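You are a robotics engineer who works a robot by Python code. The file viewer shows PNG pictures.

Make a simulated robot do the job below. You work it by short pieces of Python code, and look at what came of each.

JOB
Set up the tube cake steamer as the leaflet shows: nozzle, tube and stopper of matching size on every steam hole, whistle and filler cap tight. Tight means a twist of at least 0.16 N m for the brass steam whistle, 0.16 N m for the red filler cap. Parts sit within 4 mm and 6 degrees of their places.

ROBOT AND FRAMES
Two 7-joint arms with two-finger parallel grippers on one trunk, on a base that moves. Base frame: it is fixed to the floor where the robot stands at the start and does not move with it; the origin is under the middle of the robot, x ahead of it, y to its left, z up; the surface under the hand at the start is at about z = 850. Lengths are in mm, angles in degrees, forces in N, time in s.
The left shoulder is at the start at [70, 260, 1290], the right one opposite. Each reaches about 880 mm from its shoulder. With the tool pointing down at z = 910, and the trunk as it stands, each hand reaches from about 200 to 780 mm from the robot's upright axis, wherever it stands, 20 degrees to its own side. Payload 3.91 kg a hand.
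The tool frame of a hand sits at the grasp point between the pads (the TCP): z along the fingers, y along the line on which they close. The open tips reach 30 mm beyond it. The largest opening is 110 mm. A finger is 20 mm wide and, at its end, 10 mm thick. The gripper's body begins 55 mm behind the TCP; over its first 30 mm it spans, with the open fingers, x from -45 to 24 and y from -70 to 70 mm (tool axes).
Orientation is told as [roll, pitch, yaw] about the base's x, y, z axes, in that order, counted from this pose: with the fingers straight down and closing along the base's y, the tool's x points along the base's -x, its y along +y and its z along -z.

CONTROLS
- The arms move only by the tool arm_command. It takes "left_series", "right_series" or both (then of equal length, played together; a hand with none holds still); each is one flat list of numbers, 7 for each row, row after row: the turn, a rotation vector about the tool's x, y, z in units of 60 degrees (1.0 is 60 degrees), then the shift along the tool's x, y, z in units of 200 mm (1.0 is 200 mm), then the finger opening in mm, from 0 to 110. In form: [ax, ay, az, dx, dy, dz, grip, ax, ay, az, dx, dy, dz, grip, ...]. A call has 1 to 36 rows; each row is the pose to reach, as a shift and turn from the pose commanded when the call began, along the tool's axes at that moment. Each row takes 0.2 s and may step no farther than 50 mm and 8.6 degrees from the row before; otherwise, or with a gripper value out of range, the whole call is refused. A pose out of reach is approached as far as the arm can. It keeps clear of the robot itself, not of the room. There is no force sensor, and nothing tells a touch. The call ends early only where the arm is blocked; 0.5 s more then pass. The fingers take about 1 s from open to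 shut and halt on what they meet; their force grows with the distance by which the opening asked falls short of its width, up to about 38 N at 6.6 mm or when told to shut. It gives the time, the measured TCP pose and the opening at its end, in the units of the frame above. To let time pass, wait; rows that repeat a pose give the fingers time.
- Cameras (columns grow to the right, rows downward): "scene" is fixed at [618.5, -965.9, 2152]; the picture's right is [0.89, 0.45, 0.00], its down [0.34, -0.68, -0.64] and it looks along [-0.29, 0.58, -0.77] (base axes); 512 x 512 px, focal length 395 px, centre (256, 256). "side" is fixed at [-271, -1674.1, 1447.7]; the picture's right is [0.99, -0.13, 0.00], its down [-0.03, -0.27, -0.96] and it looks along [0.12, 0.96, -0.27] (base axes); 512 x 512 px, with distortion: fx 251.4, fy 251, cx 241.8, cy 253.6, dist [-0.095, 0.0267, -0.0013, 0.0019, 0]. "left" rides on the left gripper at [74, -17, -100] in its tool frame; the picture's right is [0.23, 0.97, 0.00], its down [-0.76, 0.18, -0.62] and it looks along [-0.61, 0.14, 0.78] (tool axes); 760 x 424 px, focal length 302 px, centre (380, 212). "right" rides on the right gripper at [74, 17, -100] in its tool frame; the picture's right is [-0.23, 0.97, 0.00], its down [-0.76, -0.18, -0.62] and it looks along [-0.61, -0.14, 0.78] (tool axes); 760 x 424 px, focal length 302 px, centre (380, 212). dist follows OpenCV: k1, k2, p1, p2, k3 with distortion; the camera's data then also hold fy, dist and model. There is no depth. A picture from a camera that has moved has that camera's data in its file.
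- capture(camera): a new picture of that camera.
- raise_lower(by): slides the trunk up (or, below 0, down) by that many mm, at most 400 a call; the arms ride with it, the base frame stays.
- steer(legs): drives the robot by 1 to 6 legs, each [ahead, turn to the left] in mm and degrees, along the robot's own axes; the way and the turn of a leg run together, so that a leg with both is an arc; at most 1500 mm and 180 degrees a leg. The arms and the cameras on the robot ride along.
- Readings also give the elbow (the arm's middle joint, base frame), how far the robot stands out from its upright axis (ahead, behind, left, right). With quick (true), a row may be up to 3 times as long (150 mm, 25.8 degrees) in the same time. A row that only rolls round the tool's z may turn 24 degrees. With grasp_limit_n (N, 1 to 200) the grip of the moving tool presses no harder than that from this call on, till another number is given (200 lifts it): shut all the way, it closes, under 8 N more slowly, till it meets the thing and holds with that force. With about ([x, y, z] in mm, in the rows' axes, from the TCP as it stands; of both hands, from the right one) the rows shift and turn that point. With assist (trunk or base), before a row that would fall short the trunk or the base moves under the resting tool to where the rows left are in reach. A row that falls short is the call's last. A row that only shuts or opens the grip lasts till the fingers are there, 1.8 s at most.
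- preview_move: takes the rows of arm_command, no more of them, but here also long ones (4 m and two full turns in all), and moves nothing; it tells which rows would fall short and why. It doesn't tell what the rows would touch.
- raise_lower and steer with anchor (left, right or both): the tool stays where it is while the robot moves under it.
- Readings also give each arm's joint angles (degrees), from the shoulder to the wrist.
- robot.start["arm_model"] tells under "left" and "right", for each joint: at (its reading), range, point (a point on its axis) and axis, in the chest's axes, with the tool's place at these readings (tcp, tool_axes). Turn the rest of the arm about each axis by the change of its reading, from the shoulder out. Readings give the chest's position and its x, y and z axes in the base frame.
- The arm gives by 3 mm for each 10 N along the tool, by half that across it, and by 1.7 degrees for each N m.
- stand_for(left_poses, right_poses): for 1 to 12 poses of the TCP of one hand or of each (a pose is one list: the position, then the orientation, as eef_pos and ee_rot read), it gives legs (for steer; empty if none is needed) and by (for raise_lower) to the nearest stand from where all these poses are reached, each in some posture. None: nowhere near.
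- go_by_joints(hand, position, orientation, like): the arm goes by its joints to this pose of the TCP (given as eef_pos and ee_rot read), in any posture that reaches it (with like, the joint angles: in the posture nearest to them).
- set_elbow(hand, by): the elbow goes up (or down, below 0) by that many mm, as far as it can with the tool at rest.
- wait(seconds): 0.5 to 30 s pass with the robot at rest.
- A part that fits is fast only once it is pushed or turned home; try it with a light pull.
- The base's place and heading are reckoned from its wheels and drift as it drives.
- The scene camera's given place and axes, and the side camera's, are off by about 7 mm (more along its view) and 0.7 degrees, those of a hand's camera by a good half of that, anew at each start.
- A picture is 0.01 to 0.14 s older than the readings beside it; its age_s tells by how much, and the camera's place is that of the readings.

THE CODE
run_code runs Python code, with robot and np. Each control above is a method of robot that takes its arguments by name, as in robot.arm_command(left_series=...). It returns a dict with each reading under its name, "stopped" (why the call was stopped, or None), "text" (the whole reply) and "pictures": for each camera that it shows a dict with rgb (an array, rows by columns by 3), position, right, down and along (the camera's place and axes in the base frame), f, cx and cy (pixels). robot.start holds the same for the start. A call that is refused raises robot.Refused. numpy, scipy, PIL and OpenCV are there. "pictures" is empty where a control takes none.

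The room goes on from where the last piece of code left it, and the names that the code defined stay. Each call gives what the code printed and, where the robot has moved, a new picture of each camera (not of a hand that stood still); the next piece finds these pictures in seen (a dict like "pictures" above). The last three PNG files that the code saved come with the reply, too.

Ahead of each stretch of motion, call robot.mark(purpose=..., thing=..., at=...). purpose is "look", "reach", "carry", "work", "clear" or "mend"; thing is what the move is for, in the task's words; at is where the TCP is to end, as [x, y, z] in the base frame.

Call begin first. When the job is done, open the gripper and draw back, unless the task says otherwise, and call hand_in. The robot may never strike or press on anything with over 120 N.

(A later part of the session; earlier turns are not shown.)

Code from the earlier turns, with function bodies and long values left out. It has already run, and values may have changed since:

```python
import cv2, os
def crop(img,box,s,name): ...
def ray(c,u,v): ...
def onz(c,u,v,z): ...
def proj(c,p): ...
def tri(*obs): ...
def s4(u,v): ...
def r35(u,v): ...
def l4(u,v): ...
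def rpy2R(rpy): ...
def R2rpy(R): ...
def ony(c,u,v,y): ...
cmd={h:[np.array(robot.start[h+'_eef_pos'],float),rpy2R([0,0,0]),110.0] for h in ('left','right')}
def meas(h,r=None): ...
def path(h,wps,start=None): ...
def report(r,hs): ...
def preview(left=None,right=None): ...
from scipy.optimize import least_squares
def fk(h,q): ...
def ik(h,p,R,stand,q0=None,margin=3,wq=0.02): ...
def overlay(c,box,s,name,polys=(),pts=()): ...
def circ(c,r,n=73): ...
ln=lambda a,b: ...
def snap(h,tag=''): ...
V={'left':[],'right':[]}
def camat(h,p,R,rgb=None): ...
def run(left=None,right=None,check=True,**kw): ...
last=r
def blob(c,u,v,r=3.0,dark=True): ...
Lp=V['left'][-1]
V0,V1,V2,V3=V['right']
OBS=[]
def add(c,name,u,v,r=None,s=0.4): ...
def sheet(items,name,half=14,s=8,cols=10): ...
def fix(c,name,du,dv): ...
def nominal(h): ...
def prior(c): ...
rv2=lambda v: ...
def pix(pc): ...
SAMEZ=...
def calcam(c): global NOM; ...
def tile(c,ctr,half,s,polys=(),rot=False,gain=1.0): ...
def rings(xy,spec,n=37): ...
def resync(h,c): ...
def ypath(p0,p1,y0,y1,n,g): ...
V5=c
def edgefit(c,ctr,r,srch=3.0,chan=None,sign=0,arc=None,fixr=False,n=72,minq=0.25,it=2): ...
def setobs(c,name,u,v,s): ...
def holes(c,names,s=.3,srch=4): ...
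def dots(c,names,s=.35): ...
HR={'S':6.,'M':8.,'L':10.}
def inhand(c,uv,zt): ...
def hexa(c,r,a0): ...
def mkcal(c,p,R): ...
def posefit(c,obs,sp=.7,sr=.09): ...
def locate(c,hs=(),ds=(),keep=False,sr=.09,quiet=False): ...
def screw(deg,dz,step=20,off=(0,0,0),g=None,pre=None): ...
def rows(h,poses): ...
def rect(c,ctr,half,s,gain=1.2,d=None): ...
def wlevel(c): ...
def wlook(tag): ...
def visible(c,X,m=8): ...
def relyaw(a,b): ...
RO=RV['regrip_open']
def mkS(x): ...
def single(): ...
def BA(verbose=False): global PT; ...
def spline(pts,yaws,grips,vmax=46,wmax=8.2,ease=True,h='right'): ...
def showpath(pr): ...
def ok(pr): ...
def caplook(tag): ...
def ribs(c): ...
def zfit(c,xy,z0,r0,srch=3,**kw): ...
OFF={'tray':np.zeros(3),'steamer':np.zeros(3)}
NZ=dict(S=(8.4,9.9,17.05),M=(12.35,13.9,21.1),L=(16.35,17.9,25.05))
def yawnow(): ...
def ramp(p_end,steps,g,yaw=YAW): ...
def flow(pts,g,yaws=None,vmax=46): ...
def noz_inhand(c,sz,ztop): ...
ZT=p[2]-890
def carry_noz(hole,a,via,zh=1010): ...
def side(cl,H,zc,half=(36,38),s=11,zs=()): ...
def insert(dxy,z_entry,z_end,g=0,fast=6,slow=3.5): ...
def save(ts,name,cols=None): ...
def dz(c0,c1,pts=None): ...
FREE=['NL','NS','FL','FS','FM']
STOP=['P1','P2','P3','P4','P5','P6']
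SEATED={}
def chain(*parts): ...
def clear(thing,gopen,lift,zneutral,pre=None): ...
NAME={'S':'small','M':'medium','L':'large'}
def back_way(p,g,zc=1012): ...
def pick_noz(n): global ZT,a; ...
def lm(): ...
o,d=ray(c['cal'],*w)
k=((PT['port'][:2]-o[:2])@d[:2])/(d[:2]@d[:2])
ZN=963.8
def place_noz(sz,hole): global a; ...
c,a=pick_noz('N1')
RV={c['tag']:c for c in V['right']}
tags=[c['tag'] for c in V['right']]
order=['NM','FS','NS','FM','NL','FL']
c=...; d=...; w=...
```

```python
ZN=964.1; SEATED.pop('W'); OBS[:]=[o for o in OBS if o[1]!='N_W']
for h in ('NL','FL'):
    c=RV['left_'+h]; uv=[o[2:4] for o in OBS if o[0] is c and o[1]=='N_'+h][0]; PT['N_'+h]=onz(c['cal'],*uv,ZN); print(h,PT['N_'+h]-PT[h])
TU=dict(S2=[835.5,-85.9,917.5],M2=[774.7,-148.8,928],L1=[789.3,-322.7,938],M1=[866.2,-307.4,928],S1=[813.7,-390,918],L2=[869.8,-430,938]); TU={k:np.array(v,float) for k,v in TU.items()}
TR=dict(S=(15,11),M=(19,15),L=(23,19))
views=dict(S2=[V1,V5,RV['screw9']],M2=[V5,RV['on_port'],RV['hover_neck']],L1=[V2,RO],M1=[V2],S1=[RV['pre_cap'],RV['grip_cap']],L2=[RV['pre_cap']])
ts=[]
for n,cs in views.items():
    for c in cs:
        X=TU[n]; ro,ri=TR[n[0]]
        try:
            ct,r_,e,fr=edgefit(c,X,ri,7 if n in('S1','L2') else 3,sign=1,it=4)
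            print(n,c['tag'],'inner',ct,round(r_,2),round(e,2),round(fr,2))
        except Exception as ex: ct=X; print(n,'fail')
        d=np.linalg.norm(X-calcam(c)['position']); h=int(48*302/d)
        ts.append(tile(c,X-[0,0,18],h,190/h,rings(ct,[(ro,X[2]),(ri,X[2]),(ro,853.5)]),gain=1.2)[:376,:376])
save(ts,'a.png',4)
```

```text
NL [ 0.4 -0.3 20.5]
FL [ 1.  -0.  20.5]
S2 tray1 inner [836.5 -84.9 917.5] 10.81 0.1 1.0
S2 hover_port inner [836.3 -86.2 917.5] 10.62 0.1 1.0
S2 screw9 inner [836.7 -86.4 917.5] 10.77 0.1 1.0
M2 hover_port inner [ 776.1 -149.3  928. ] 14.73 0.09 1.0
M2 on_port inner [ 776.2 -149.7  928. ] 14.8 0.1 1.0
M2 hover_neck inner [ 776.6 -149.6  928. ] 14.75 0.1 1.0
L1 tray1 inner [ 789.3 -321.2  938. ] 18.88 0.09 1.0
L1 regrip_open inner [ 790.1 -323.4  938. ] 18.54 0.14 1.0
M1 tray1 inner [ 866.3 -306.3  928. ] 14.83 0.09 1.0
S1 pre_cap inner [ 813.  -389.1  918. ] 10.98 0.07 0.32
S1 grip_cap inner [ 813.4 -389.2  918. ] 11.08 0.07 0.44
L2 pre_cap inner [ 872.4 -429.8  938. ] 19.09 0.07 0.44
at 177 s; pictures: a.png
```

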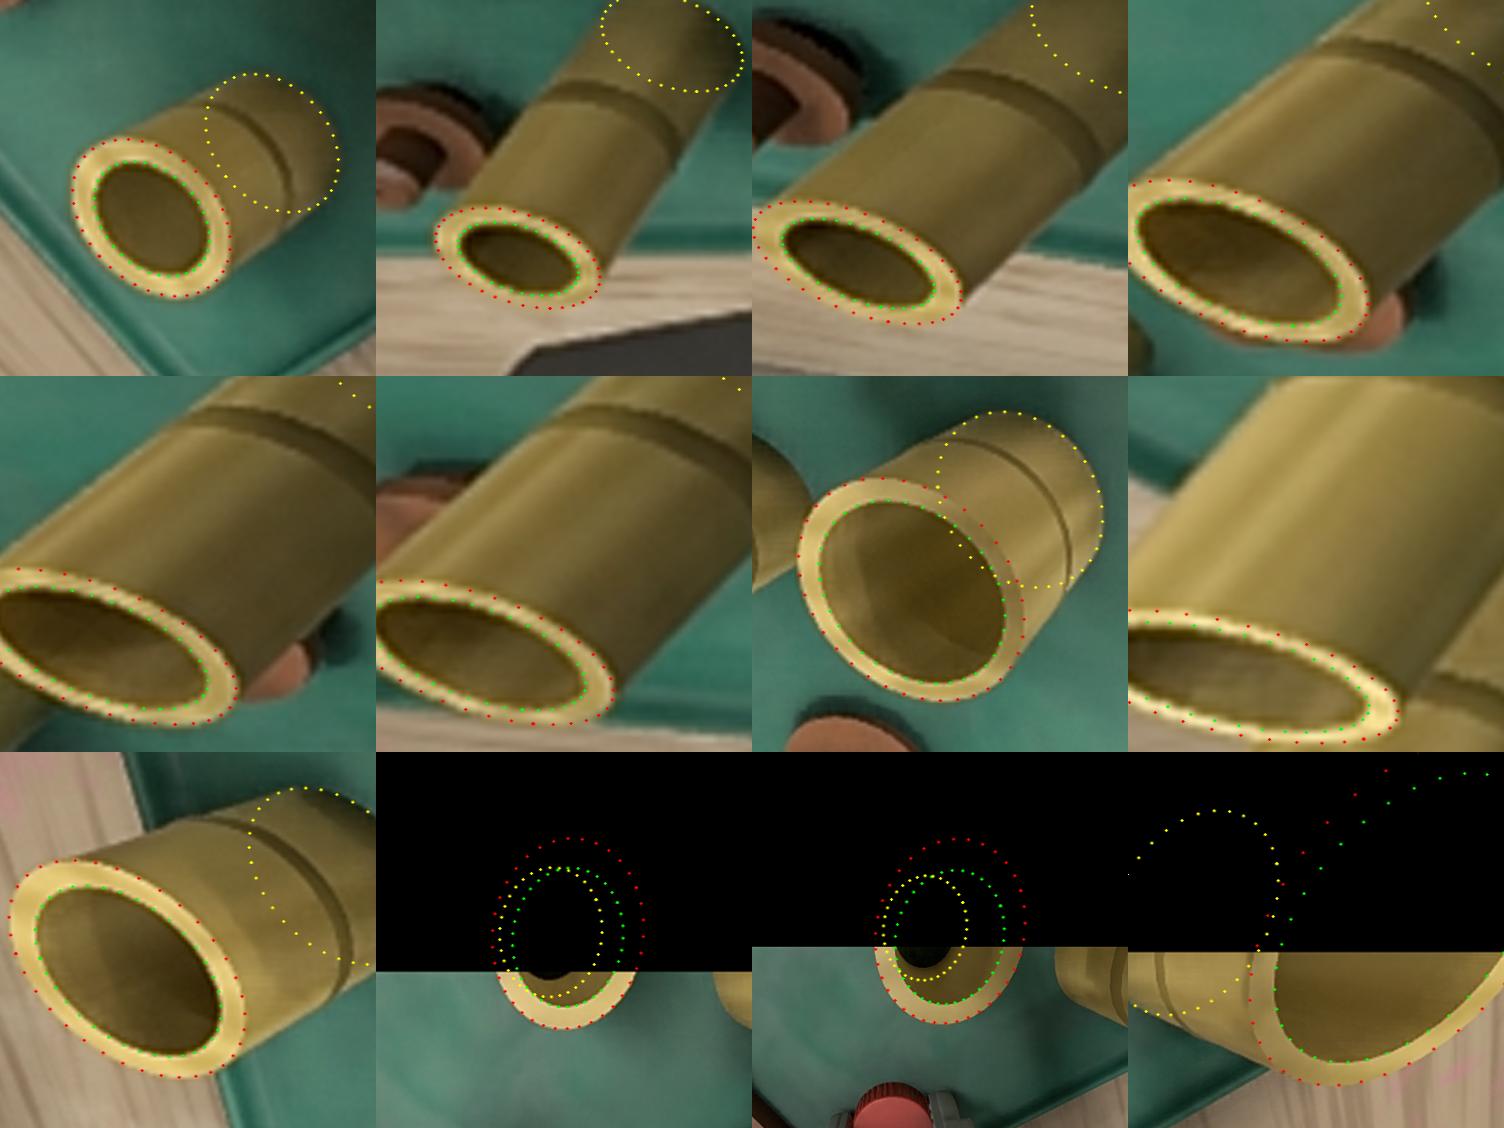

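```python
TU=dict(S2=[836.4,-85.5,917.5],M2=[776.2,-149.4,927.5],L1=[789.5,-321.5,937.5],M1=[866.5,-306.3,927.5],S1=[813.2,-389.2,917.5],L2=[872.4,-429.8,937.5]); TU={k:np.array(v,float) for k,v in TU.items()}
print('table back',onz(V1['cal'],200/2.2,130/2.2,850),onz(V1['cal'],500/2.2,420/2.2,850),onz(V2['cal'],65/2.2,0,850),onz(V2['cal'],300/2.2,560/2.2,850),onz(V5['cal'],100,297,850))
print('leaflet',onz(V1['cal'],795/2.2,203/2.2,850),onz(V1['cal'],533/2.2,346/2.2,850),tri((Lp['cal'],160+340/3.5,637/3.5),(V0['cal'],153,302)))
overlay(seen['side'],(330,130,512,360),5,'a.png',[ln([x,-860,850],[x,690,850]) for x in (950,)]+[ln([x,-860,1500],[x,400,1500]) for x in (770,960,990)])
overlay(V5['cal'],(0,150,760,424),2,'b.png',[ln([x,-300,850],[x,690,850]) for x in (950,975)])
print(last['chest position'])
st=(54,0,52.2,last['chest position'][2])
for n in ('L2','M1','S2'):
    for yw in (100,):
        q,e,pts=ik('right',TU[n]+[0,0,2],rpy2R([0,0,yw]),st,q0=[80,80,-130,30,-40,40,20],margin=1); print(n,q,round(e,1),pts[3:].round().tolist())
```

```text
table back [ 978.5 -166.5  850. ] [975.6  41.2 850. ] [ 975.8 -329.2  850. ] [977.3 -39.1 850. ] [ 983.4 -296.   850. ]
leaflet [722.4  10.  850. ] [914.6   8.9 850. ] (array([ 794.3,  106.5, 1128. ]), [39.9, 39.9])
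[54.1, -0.4, 1357.0]
L2 [  28.9   73.5 -119.7   10.6   -0.5   64.6   49.8] 3.4 [[614.0, -282.0, 1233.0], [808.0, -392.0, 1163.0], [869.0, -428.0, 1130.0], [869.0, -428.0, 1075.0]]
M1 [  74.    78.7 -130.5   44.6  -41.9   33.5   24.7] 0.0 [[646.0, -259.0, 1311.0], [842.0, -271.0, 1184.0], [867.0, -306.0, 1120.0], [866.0, -306.0, 1065.0]]
S2 [  83.7   68.8 -125.    67.3  -50.7   12.5   45.9] 0.0 [[670.0, -190.0, 1322.0], [822.0, -76.0, 1185.0], [836.0, -85.0, 1109.0], [836.0, -85.0, 1054.0]]
at 177 s; pictures: a.png, b.png
```

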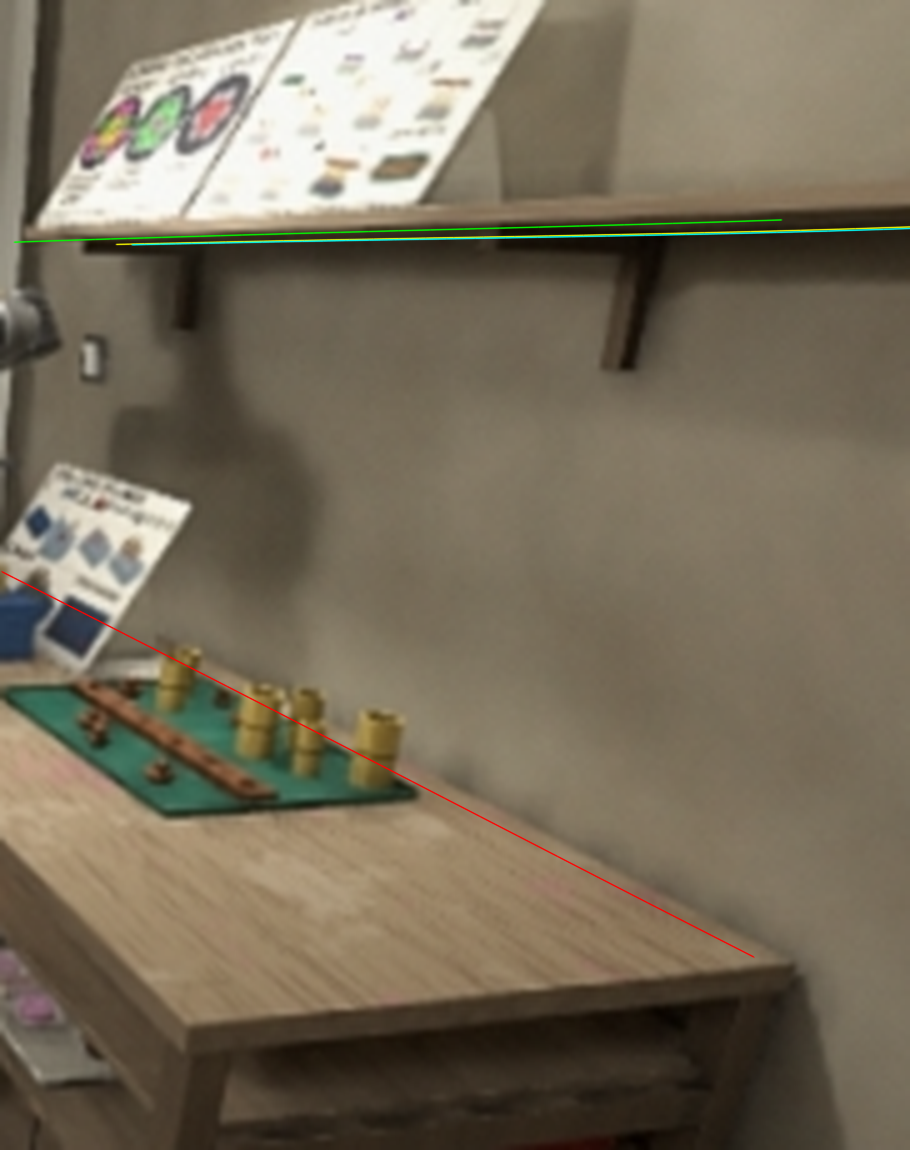

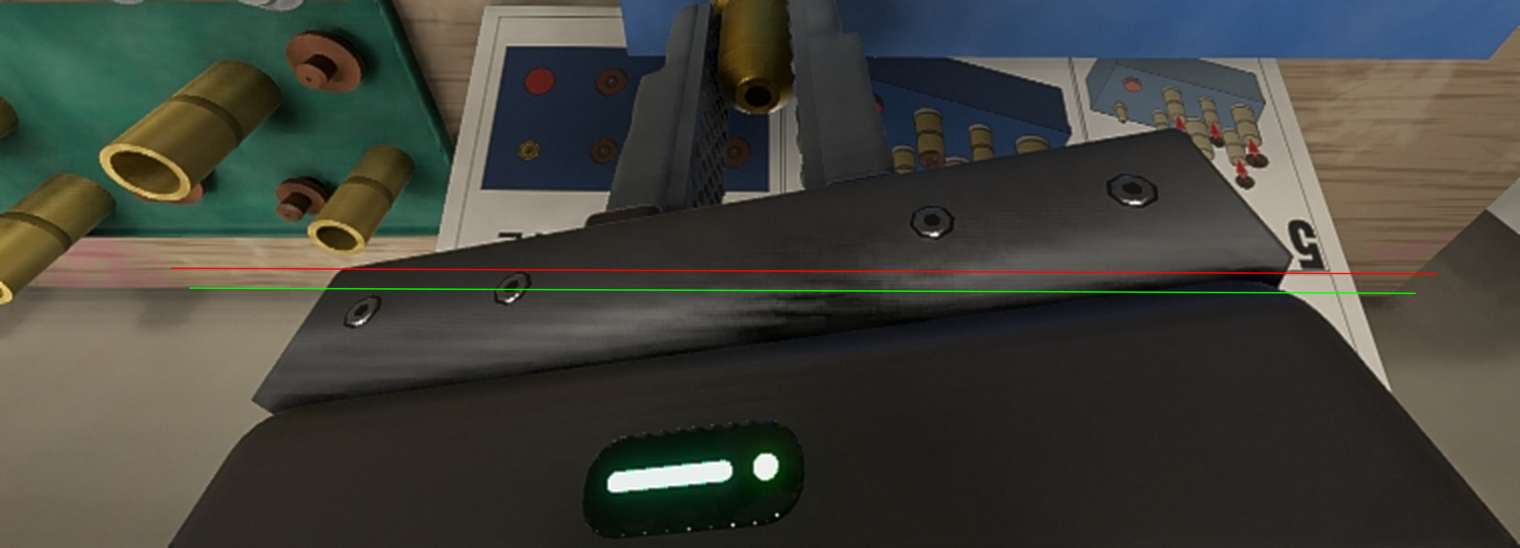

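```python
TH=dict(S=64.,M=74.,L=84.); ZF=ZN-11.2
OBST={'whistle':(645.9,152.8,14,1001),'cap':(552,152.4,19,962)}
for h in order: OBST['n'+h]=(PT[h][0],PT[h][1],NZ[h[1]][2],ZN)
for n,X in TU.items(): OBST[n]=(X[0],X[1],TR[n[0]][0],X[2])
for n in STOP: OBST[n]=(PT[n][0],PT[n][1],23,881)
def hand_pts(g,held=None):
    P=[]
    for s in (-1,1):
        for z,th in ((30,10),(18,11),(5,16),(-10,18),(-30,20),(-50,24)):
            for x in (-10,0,10):
                for y in (g/2,g/2+th): P.append([x,s*y,z])
    P+=[[x,y,-55] for x in np.linspace(-45,24,5) for y in np.linspace(-70,70,11)]
    P+=[[x,y,-85] for x in (-85,-60,50,75,105) for y in (-30,0,20,45)]
    if held:
        for r,z in held: P+=[[r*np.cos(t),r*np.sin(t),z] for t in np.linspace(0,2*np.pi,16,endpoint=False)]
    return np.array(P,float)
def clearance(pr,held=None,skip=(),width=None):
    prev=cmd['right']; best={}
    for cur in pr:
        for t in (.25,.5,.75,1):
            p=prev[0]+(cur[0]-prev[0])*t; R=cur[1] if t>.5 else prev[1]
            X=p+hand_pts(width or max(cur[2],prev[2] if t<1 else 0),held)@R.T
            def upd(k,d): best[k]=min(best.get(k,1e9),float(d))
            for k,(x,y,r,z) in OBST.items():
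                if k in skip: continue
                dr=np.hypot(X[:,0]-x,X[:,1]-y)-r; dzz=X[:,2]-z
                upd(k,np.where((dr>0)&(dzz>0),np.hypot(dr,dzz),np.maximum(dr,dzz)).min())
            if 'box' not in skip: upd('box',np.max([501-X[:,0],X[:,0]-696,103-X[:,1],X[:,1]-447,X[:,2]-944],0).min())
            upd('wall',(976-X[:,0]).min())
            upd('leaflet',np.max([9-X[:,1],X[:,1]-440,(-(X[:,0]-722)*.86+(X[:,2]-850)*.51),X[:,2]-1130],0).min())
        prev=cur
    w=sorted(best.items(),key=lambda kv:kv[1])[:3]; print('clearance',[(k,round(v)) for k,v in w]); return w[0][1]
YAW=100.
def ramp(p_end,steps,g,yaw=None):
    R=rpy2R([0,0,YAW if yaw is None else yaw]); return [(np.array(p_end,float)+[0,0,s],R,g) for s in steps]
def tube_inhand(c,sz,zt,guess=(0,0)):
    p,R=calcam(c)['tcp']; X=p+R@np.array([guess[0],guess[1],zt]); ro,ri=TR[sz]
    ct,r_,e,fr=edgefit(c,X,ri,5,sign=1,it=4); ct,_,e,fr=edgefit(c,ct,ri,2,sign=1,fixr=True)
    top=R.T@(ct-p); B=p+R@(top+[0,0,TH[sz]]); o=calcam(c)['position']; az=np.degrees(np.arctan2(o[1]-B[1],o[0]-B[0]))
    cb,_,e2,fr2=edgefit(c,B,ro,3,chan=[1,.3,-1],sign=-1,arc=(az-62,az+62),fixr=True,n=40); bot=R.T@(cb-p)
    print('in hand: top',np.round(top,2).tolist(),'r',round(r_,2),round(e,2),round(fr,2),'bottom',np.round(bot,2).tolist(),round(e2,2),round(fr2,2))
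    return top,bot
def tube_tile(c,sz,top,bot,s=4):
    p,R=calcam(c)['tcp']; T=p+R@top; B=p+R@bot
    return tile(c,(379,170),85,s,rings(T,[(TR[sz][0],T[2]),(TR[sz][1],T[2])])+rings(B,[(TR[sz][0],B[2])]),gain=1.3)
def plan_pick_tube(n,via,yaws=None):
    sz=n[0]; X=TU[n]; g=X+[0,0,2]-OFF['tray']; op=2*TR[sz][0]+14
    return chain(lambda:flow(via+[g+[0,0,62],g+[0,0,34]],op,yaws),ramp(g,[18,7,2,0],op),ramp(g,[0],0)),g
def pick_tube(n,pr,g):
    global ZT,top,bot
    assert clearance(pr[:-1],skip=[n])>4
    robot.mark(purpose='reach',thing=NAME[n[0]]+' tube',at=g.tolist())
    run(right=pr,grasp_limit_n=25); OBST.pop(n)
    c=snap('right','grip_'+n); p,R=locate(c,[],STOP); ZT=p[2]-TU[n][2]
    top,bot=tube_inhand(c,n[0],ZT); return c
OFF['tray']=np.array([1.0,0.6,0.0])
pr,g=plan_pick_tube('M2',[[592,235,1024],[595,110,1020],[680,-30,1012]],[190,180,160,125,100,100])
print(len(pr),ok(pr)[1])
c=pick_tube('M2',pr,g)
save([tube_tile(c,'M',top,bot,5)],'a.png')
```

```text
20 every row is in reach
clearance [('whistle', 11), ('nFL', 22), ('nFS', 24)]
right t 182.1 pos [ 776.3 -149.4  929.5] rot [ -0.1  -0.1 100. ] w 37.3 | meas-cmd [1.1 0.6 0. ] [0.12, -0.08, -0.0] q [77.8, 83.7, -114.9, 85.2, -52.8, 1.5, 44.6]
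located grip_M2 ['P3', 'P4', 'P5'] err 1.6 tcp [776.48, -150.13, 929.8] [-0.13, -0.06, 99.97] | -cmd [1.28, -0.13, 0.3] [0.09, -0.12, -0.03]
in hand: top [-3.21, -0.2, 2.31] r 15.07 0.13 0.56 bottom [-1.75, 0.12, 76.31] 0.05 1.0
at 182 s; pictures: scene, right, side, a.png
```

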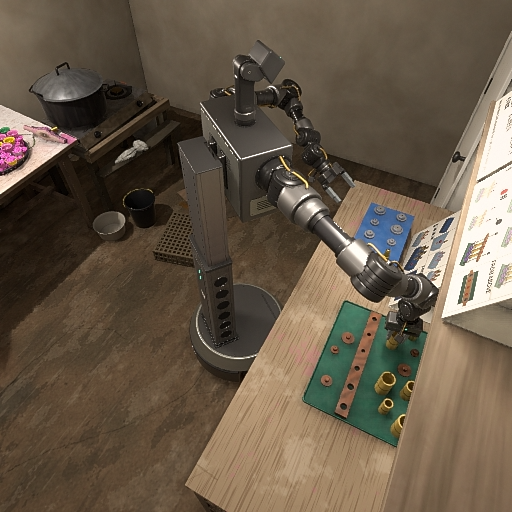

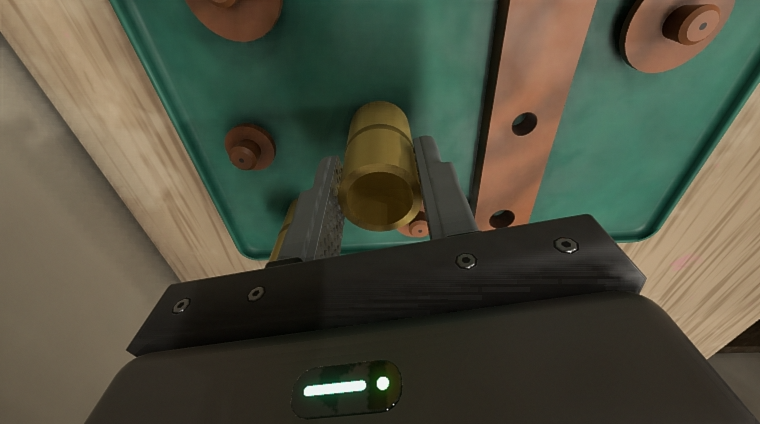

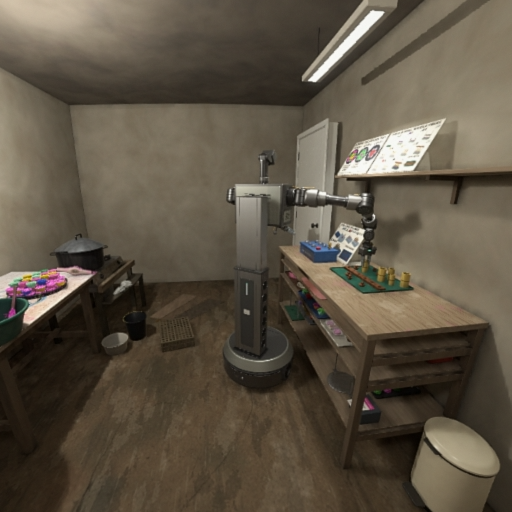

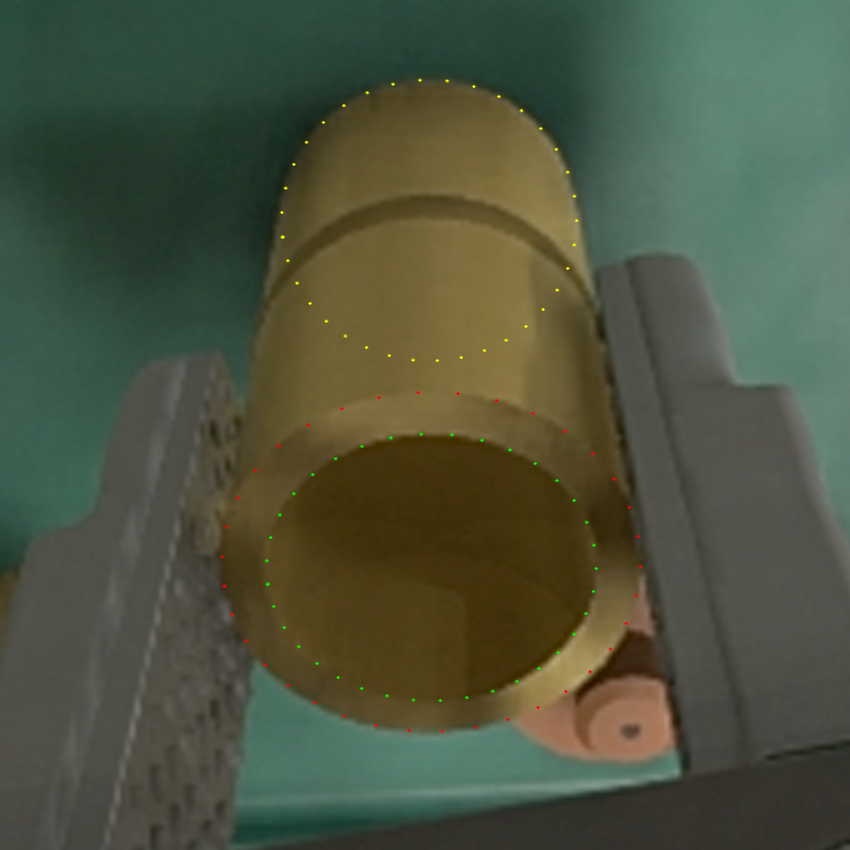

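```python
TH=dict(S=65.,M=75.,L=85.)
TU=dict(S2=[835.8,-85.0,918.8],M2=[775.2,-148.3,928.8],L1=[789.0,-321.4,938.8],M1=[865.6,-306.7,928.8],S1=[813.2,-389.2,918.8],L2=[871.8,-429.5,938.8]); TU={k:np.array(v,float) for k,v in TU.items()}
for n,X in TU.items():
    if n in OBST: OBST[n]=(X[0],X[1],TR[n[0]][0],X[2])
ZT=c['cal']['tcp'][0][2]-928.8; top,bot=tube_inhand(c,'M',ZT,(-2,0))
OFF['steamer']=np.array([0.3,-0.1,0.7])
def plan_carry_tube(sz,hole,via,lift,zcross=1022):
    p=cmd['right'][0]; N=PT['N_'+hole]; Lz=TH[sz]+ZT; zc=981+Lz
    t=np.array([N[0],N[1],ZN+7+Lz])-rpy2R([0,0,YAW])@np.array([bot[0],(bot[1]+top[1])/2,0])-OFF['steamer']
    v=[[p[0],p[1],lift]]+via+[[665,-45,zcross],[600,75,zc-4],[591,150,zc]]
    if N[0]>600: v+=[[591,min(N[1]-45,205),zc]]
    if N[1]>300: v+=[[N[0],N[1]-40,zc]]
    return chain(ramp(p,[5,18],0),lambda:flow(v+[t+[0,0,6]],0),ramp(t,[2,0],0)),t
def held_tube(sz): return [(TR[sz][0],ZT+TH[sz]*k) for k in (0,.25,.5,.75,1)]
def hover_tube(sz,hole,pr,t):
    global top,bot
    assert clearance(pr,held_tube(sz),width=2*TR[sz][0])>4
    robot.mark(purpose='carry',thing=NAME[sz]+' tube',at=[t[0],t[1],ZF+TH[sz]+ZT])
    run(right=pr); SEATED.pop(hole); N=PT['N_'+hole]
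    c=snap('right','hoverT_'+hole); cl=snap('left','hoverT_'+hole); p,R=locate(c,[],lm()); locL(cl)
    t1,b1=tube_inhand(c,sz,ZT,top[:2]); print('moved in hand',t1-top,b1-bot)
    e=(p+R@bot-N)[:2]; print('bottom - nozzle',e)
    return c,cl,e,t1
LREF=[v for v in V['left'] if v['tag']=='cap6'][0]
def locL(cl):
    """left view: registered on the steamer's front edge, cap, whistle and leaflet against an earlier view"""
    g0=cv2.cvtColor(LREF['rgb'],cv2.COLOR_RGB2GRAY); g1=cv2.cvtColor(cl['rgb'],cv2.COLOR_RGB2GRAY)
    X=np.array([PT['cNL'],[501.4,446.4,928],PT['cFL'],[552,152.4,960],[645.9,152.8,958]]+[list(x) for x in LEAF]); uv=proj(LREF['cal'],X).astype(np.float32)-.5
    w,st,er=cv2.calcOpticalFlowPyrLK(g0,g1,uv.reshape(-1,1,2),None,winSize=(15,15),maxLevel=2,criteria=(3,50,.001)); w=w.reshape(-1,2)+.5
    d=w-uv-.5; good=np.linalg.norm(d-np.median(d,0),axis=1)<1.0
    p,R=LREF['cal']['tcp']
    s=least_squares(lambda x:np.r_[((proj(mkcal(cl,p+x[:3],rv2(x[3:])@R),X[good])-w[good])/.2).ravel(),x[:3]/1,x[3:]/.1],np.zeros(6),loss='soft_l1')
    cl['cal']=mkcal(cl,p+s.x[:3],rv2(s.x[3:])@R); return s.x,good.sum()
def onleaf(c,u,v):
    o,d=ray(c,u,v); nn=np.array([-.86,0,.51]); return o+d*((np.array([722,0,850])-o)@nn)/(d@nn)
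LEAF=[onleaf(LREF['cal'],*uv) for uv in [(461,134),(440,192),(427,210),(400,193)]]
pr,t=plan_carry_tube('M','FM',[],985); print(len(pr),ok(pr)[1])
c,cl,e,t1=hover_tube('M','FM',pr,t)
save([tube_tile(c,'M',t1,bot,4.5),side(cl,PT['N_FM'],990,(36,52),7.4)],'a.png')
```

```text
in hand: top [-2.4, -0.14, 1.01] r 14.9 0.18 0.56 bottom [-1.65, 0.14, 76.0] 0.06 1.0
20 every row is in reach
clearance [('nFM', 6), ('nFL', 15), ('nFS', 17)]
right t 187.3 pos [ 647.1  403.5 1048.1] rot [ -0.1  -0.2 100. ] w 37.3 | meas-cmd [1.  0.8 1.7] [0.21, -0.06, -0.0] q [91.8, 6.9, -121.3, 39.9, -70.0, 24.5, 79.3]
located hoverT_FM ['N_NL'] err 0.1 tcp [646.66, 402.73, 1048.18] [-0.1, -0.18, 99.96] | -cmd [0.55, 0.03, 1.78] [0.2, -0.06, -0.04]
in hand: top [-2.44, -0.09, 1.0] r 14.9 0.18 0.69 bottom [-1.79, 0.21, 76.0] 0.21 0.88
moved in hand [-0.   0.1 -0. ] [-0.1  0.1 -0. ]
bottom - nozzle [0.2 0.4]
at 187 s; pictures: scene, right, side, a.png
```

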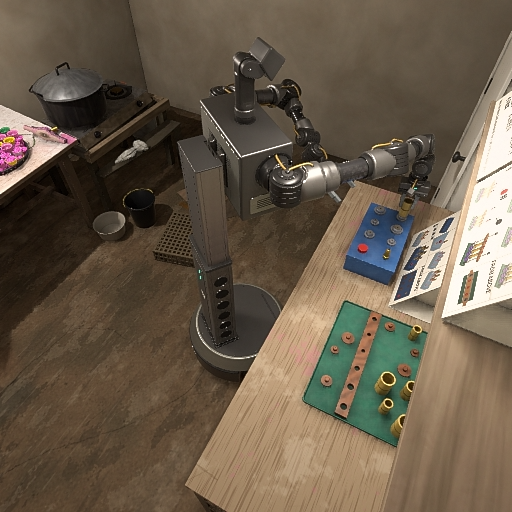

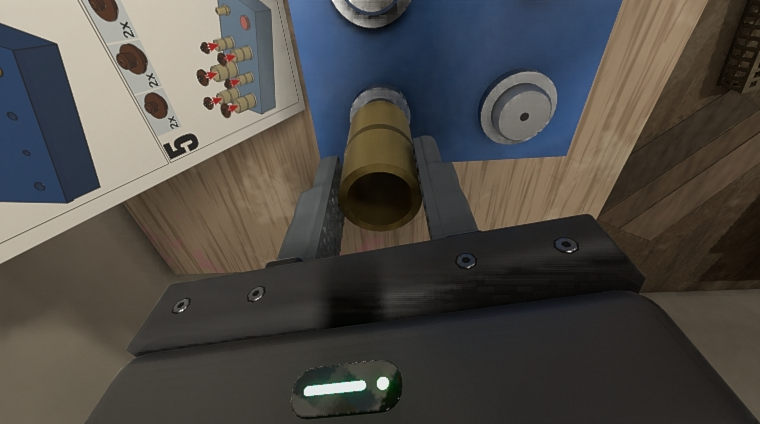

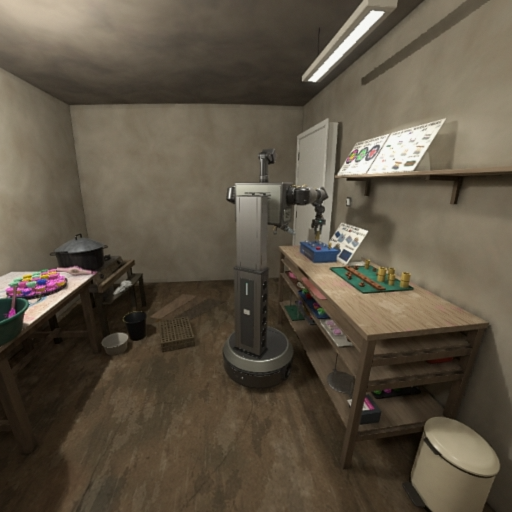

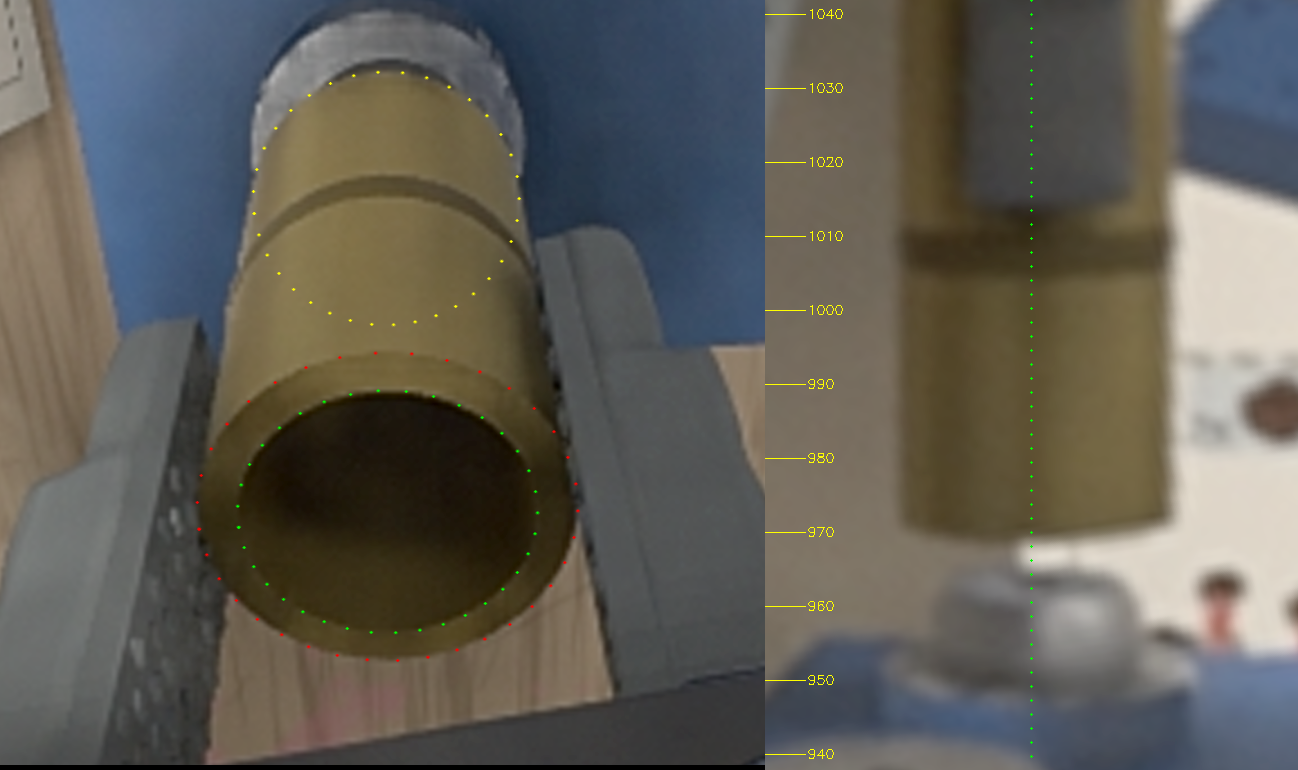

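```python
def seat_tube(sz,hole,e,t1,press=3.0):
    N=PT['N_'+hole]; zs=ZF+TH[sz]+ZT-OFF['steamer'][2]
    run(right=insert(-e*.3,zs+14,zs-press,fast=4,slow=4.5))
    c=snap('right','inT_'+hole); cl=snap('left','inT_'+hole); p,R=locate(c,[],lm()); locL(cl)
    t2,b2=tube_inhand(c,sz,ZT,top[:2]); T=p+R@t2; print('top',T,'want z',ZF+TH[sz],'from nozzle',(T-N)[:2],'moved in hand',t2-t1)
    good=abs(T[2]-ZF-TH[sz])<1.5 and np.linalg.norm(t2-t1)<1.2
    return c,cl,T,t2,zs,good
c,cl,T,t2,zs,good=seat_tube('M','FM',e,t1); print(good)
save([tube_tile(c,'M',t2,bot,4.5),side(cl,PT['N_FM'],990,(36,52),7.4)],'a.png')
```

```text
right t 188.7 pos [ 646.6  402.6 1028.1] rot [  0.   -0.4 100. ] w 37.3 | meas-cmd [0.6 0.  2.9] [0.39, 0.07, -0.0] q [89.5, 6.2, -122.0, 37.6, -68.4, 24.5, 78.7]
located inT_FM ['N_NL'] err 0.1 tcp [646.85, 402.34, 1028.42] [-0.09, -0.37, 100.0] | -cmd [0.8, -0.25, 3.22] [0.38, -0.02, -0.0]
in hand: top [-2.43, -0.1, 1.0] r 14.93 0.12 0.68 bottom [-2.51, 0.54, 76.0] 0.39 0.8
top [ 646.5  404.8 1027.4] want z 1027.9 from nozzle [0.4 0.5] moved in hand [ 0. -0.  0.]
True
at 189 s; pictures: scene, right, side, a.png
```

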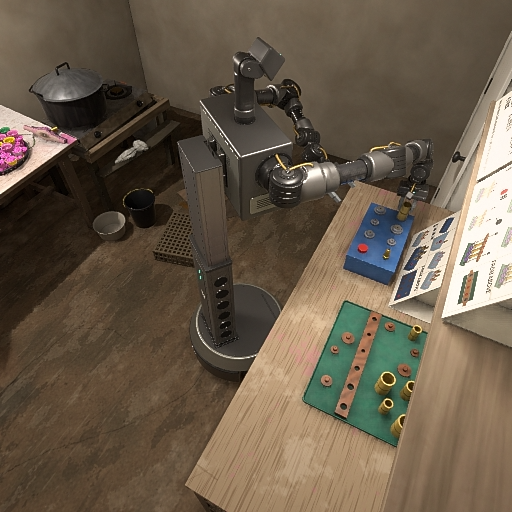

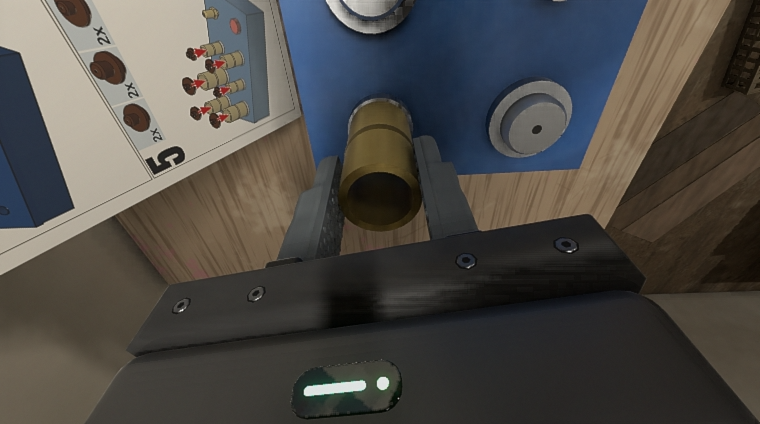

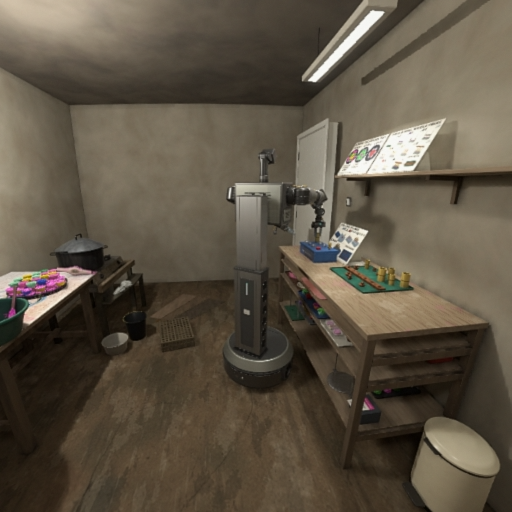

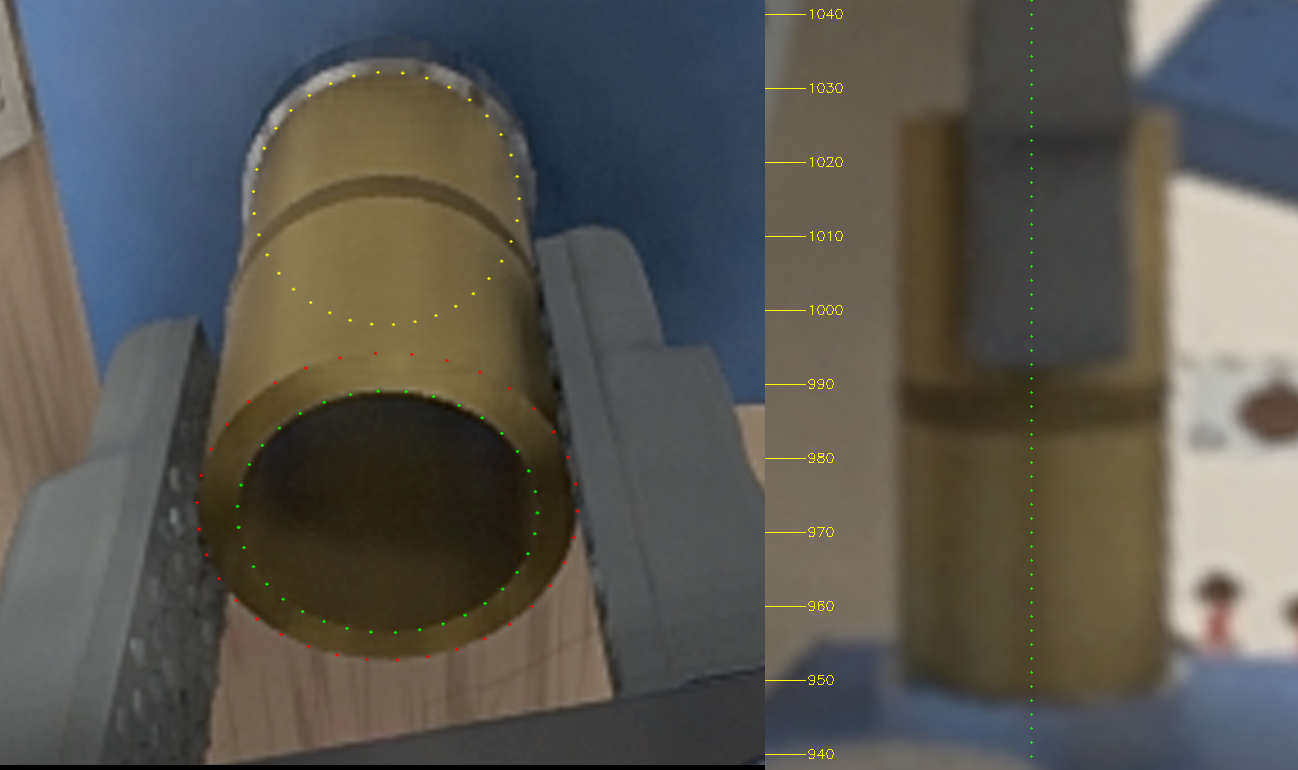

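```python
TT={}
def leave_tube(sz,hole,T,zs):
    clear(NAME[sz]+' tube',2*TR[sz][0]+16,[8,24,42],zs)
    c=snap('right','leftT_'+hole); locate(c,[],lm())
    ct,r_,e,fr=edgefit(c,[T[0],T[1],ZF+TH[sz]-.2],TR[sz][1],4,sign=1,it=3); print('tube stands',ct,'from hole',(ct-PT[hole])[:2],round(r_,2),round(fr,2))
    TT[hole]=ct; OBST['t'+hole]=(ct[0],ct[1],TR[sz][0],ct[2]); return tile(c,ct-[0,0,25],70,3.6,rings(ct,[(TR[sz][1],ct[2])]),gain=1.3)
def way_back(n):
    p=cmd['right'][0]; X=TU[n]
    v=[[591,min(p[1]-45,215),p[2]-8],[597,105,1038],[680,-35,1014]]
    if X[1]<-250: v+=[[X[0]-25,X[1]+70,1008]]
    return v
def do_tube(n,hole,via,lift,name):
    sz=n[0]; pr,g=plan_pick_tube(n,way_back(n)); c=pick_tube(n,pr,g)
    assert abs(last['right_width']-2*TR[sz][0])<2 and abs(top[0])<5 and abs(top[0]-bot[0])<2.2
    pr,t=plan_carry_tube(sz,hole,via,lift)
    c,cl,e,t1=hover_tube(sz,hole,pr,t); ts=[side(cl,PT['N_'+hole],992,(32,54),4.7)]
    if np.linalg.norm(e)>2.4 or np.linalg.norm(t1-top)>1: save(ts+[tube_tile(c,sz,t1,bot,3)],name); raise RuntimeError('look first')
    c,cl,T,t2,zs,good=seat_tube(sz,hole,e,t1); ts+=[side(cl,PT['N_'+hole],992,(32,54),4.7),tube_tile(c,sz,t2,bot,3)]
    if not good: save(ts,name); raise RuntimeError('not seated')
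    save(ts+[leave_tube(sz,hole,T,zs)],name)
t0=leave_tube('M','FM',T,zs)
do_tube('L1','NL',[[735,-230,1010]],990,'a.png')
```

```text
right t 191.1 pos [ 645.1  402.5 1070.9] rot [  0.   -0.4 100. ] w 54.0 | meas-cmd [-0.9 -0.1  0.7] [0.39, 0.07, -0.0] q [94.0, 7.9, -119.3, 41.9, -72.4, 23.8, 79.1]
located leftT_FM ['N_NL'] err 0.2 tcp [645.44, 402.91, 1070.89] [-0.02, -0.37, 100.0] | -cmd [-0.6, 0.32, 0.69] [0.37, 0.04, 0.0]
tube stands [ 646.4  404.4 1027.7] from hole [ 1.2 -0.3] 14.83 1.0
clearance [('whistle', 12), ('tFM', 12), ('M1', 16)]
right t 197.1 pos [ 788.8 -321.4  940. ] rot [  0.3  -0.2 100. ] w 44.4 | meas-cmd [ 0.8  0.6 -0.8] [0.14, 0.33, 0.0] q [85.5, 94.3, -130.7, 69.7, -46.9, 14.9, 23.3]
located grip_L1 [] err 0 tcp [788.69, -321.48, 940.32] [0.3, -0.16, 100.02] | -cmd [0.69, 0.52, -0.48] [0.1, 0.33, 0.02]
in hand: top [-0.56, -0.06, 1.52] r 18.84 0.26 0.76 bottom [-0.18, -0.21, 86.52] 0.07 1.0
clearance [('nNL', 6), ('nNS', 16), ('nNM', 17)]
right t 202.2 pos [ 550.5  404.6 1057.2] rot [  0.2  -0.2 100. ] w 44.4 | meas-cmd [-0.7  0.5  0.3] [0.16, 0.23, 0.0] q [95.0, 9.3, -114.4, 65.2, -70.1, 14.3, 99.7]
located hoverT_NL [] err 0 tcp [550.29, 404.42, 1057.81] [0.13, -0.2, 100.02] | -cmd [-0.91, 0.36, 0.89] [0.17, 0.16, 0.02]
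in hand: top [-0.6, 0.02, 1.52] r 18.86 0.21 0.64 bottom [-0.26, -0.36, 86.52] 0.09 0.78
moved in hand [-0.   0.1 -0. ] [-0.1 -0.2 -0. ]
bottom - nozzle [-1.4  0.7]
right t 203.7 pos [ 550.4  403.5 1039.4] rot [  0.2  -0.2 100. ] w 44.4 | meas-cmd [-1.2 -0.3  3.7] [0.16, 0.23, 0.0] q [93.0, 8.8, -114.9, 63.5, -68.9, 13.5, 98.9]
located inT_NL [] err 0 tcp [551.0, 403.78, 1039.33] [0.21, -0.19, 99.99] | -cmd [-0.61, -0.06, 3.61] [0.15, 0.24, -0.01]
in hand: top [-0.58, -0.0, 1.52] r 18.87 0.22 0.68 bottom [-0.26, -0.07, 86.52] 0.19 0.7
top [ 550.9  404.4 1037.8] want z 1037.9 from nozzle [-0.7  0.2] moved in hand [ 0. -0. -0.]
right t 205.4 pos [ 550.6  404.  1080.9] rot [  0.2  -0.1 100. ] w 61.4 | meas-cmd [-1.   0.2  0.2] [0.06, 0.21, 0.0] q [97.8, 9.7, -114.8, 67.0, -71.0, 16.2, 100.7]
located leftT_NL [] err 0 tcp [550.82, 404.14, 1080.8] [0.17, -0.11, 99.99] | -cmd [-0.79, 0.3, 0.08] [0.08, 0.18, -0.01]
tube stands [ 550.1  404.8 1037.7] from hole [-1.1  0.3] 18.8 0.9
at 205 s; pictures: scene, right, side, a.png
```

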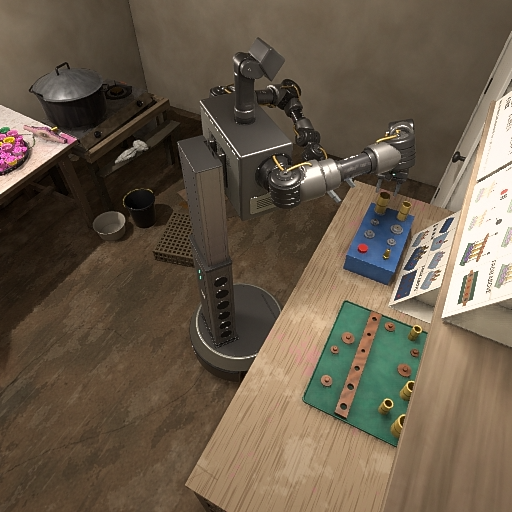

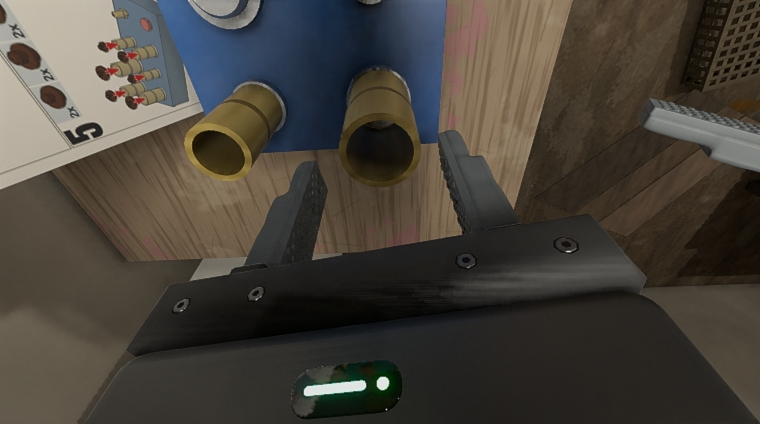

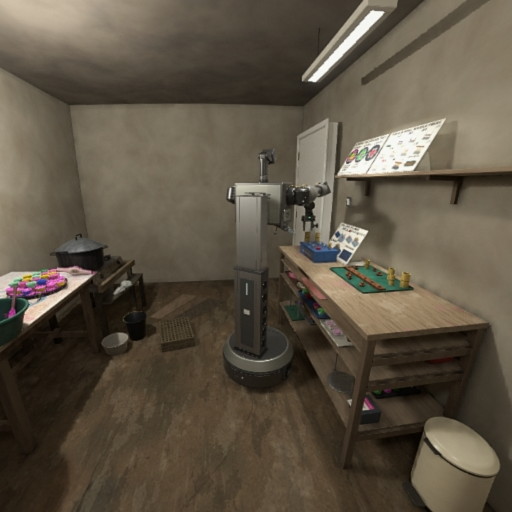

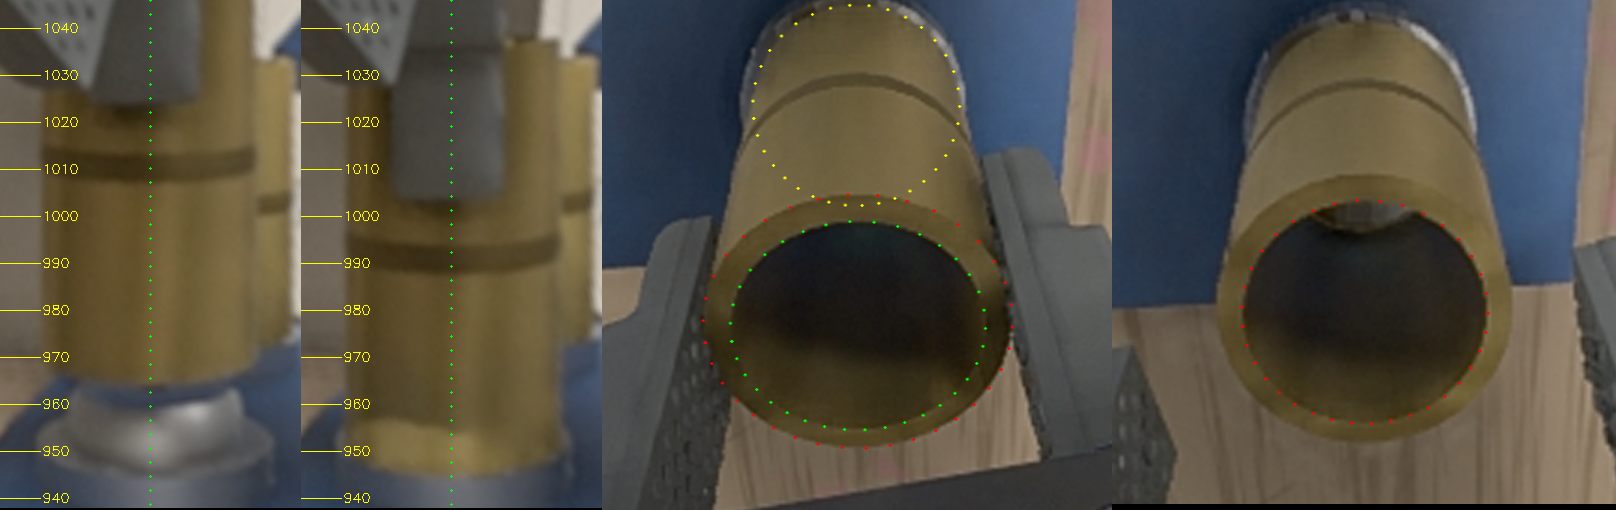

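```python
print(last['chest position'],last['trunk travel left (down, up)'])
pr,g=plan_pick_tube('L2',way_back('L2')); print(len(pr),ok(pr)[1]); clearance(pr[:-1],skip=['L2'])
```

```text
[54.1, 0.3, 1370.4] [-882.0, 58.0]
27 right hand would fall short: row 24, 25, 26, 27 (row 24: the arm is stretched; short by 11.0 mm and 0.0 degrees; the last pose is in reach with the trunk moved by -50.0 mm; with assist the robot looks for a place from which the rows are in reach)
clearance [('whistle', 13), ('tNL', 14), ('S1', 26)]
at 205 s; pictures: scene, side
```

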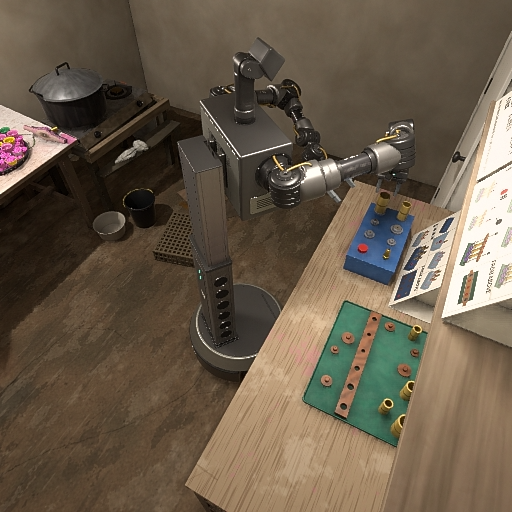

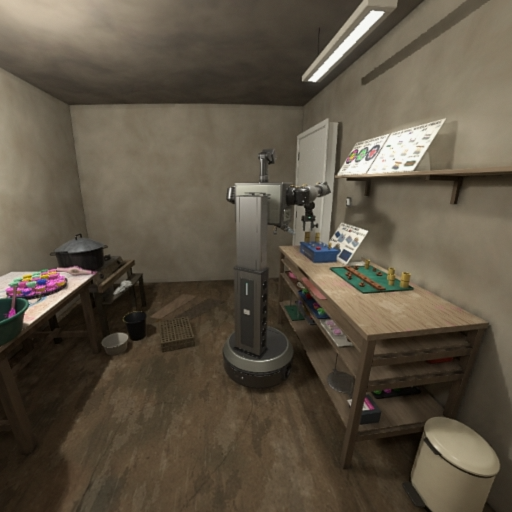

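```python
g=TU['L2']+[0,0,2]-OFF['tray']; p=cmd['right'][0]
pr=flow([[591,215,1072],[597,105,1052],[690,-35,1045],[845,-360,1050],g+[0,0,108]],60)
print(len(pr),ok(pr)[1]); clearance(pr)
robot.mark(purpose='reach',thing='large tube',at=g.tolist())
run(right=pr)
r=robot.raise_lower(by=-55,anchor='left'); last=r; print(r['text'])
cmd['right'][0]=cmd['right'][0]+[0,0,-55]
c=snap('right','pre_L2'); p,R=locate(c,[],STOP)
for n in ('L2','S1','M1'):
    if visible(c,TU[n],20):
        ct,r_,e,fr=edgefit(c,TU[n],TR[n[0]][1],4,sign=1,it=3); print(n,ct-TU[n],round(r_,2),round(fr,2))
```

```text
21 every row is in reach
clearance [('tNL', 14), ('whistle', 25), ('wall', 32)]
right t 210.8 pos [ 869.1 -429.3 1047.9] rot [ -0.1  -0.2 100.1] w 59.5 | meas-cmd [-1.7  0.8 -0.9] [0.21, -0.06, 0.1] q [70.2, 79.1, -139.6, 15.0, -49.4, 62.2, 5.2]
t: 212.3
left_eef_pos: [382.7, 332.4, 1063.4]
left_ee_rot: [-0.4, -59.0, -11.5]
left_width: 110.2
left_joint angles: [83.6, 22.7, -109.6, 121.0, -10.6, -36.2, 92.1]
left_elbow: [14.7, 571.4, 1265.4]
right_eef_pos: [869.1, -428.4, 992.7]
right_ee_rot: [-0.1, -0.1, 100.0]
right_width: 59.5
right_joint angles: [70.1, 79.1, -139.4, 15.2, -49.2, 62.0, 5.4]
right_elbow: [642.1, -269.5, 1262.4]
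trunk travel left (down, up): [-827.0, 113.0]
robot x, y, heading: [51.8, -3.5, 52.2]
stands out: [536.0, 284.0, 449.0, 972.0]
chest position: [53.8, 0.9, 1315.5]
chest axes: [[0.6113, 0.7914, 0.0001], [-0.7914, 0.6113, 0.0001], [0.0, -0.0001, 1.0]]
located pre_L2 ['P1'] err 0.1 tcp [869.34, -428.87, 992.8] [-0.06, -0.11, 100.0] | -cmd [-1.46, 1.23, -1.0] [0.12, -0.04, 0.0]
L2 [ 0.5 -0.1  0. ] 18.83 0.93
S1 [1.1 0.5 0. ] 11.82 0.24
at 212 s; pictures: scene, right, side
```

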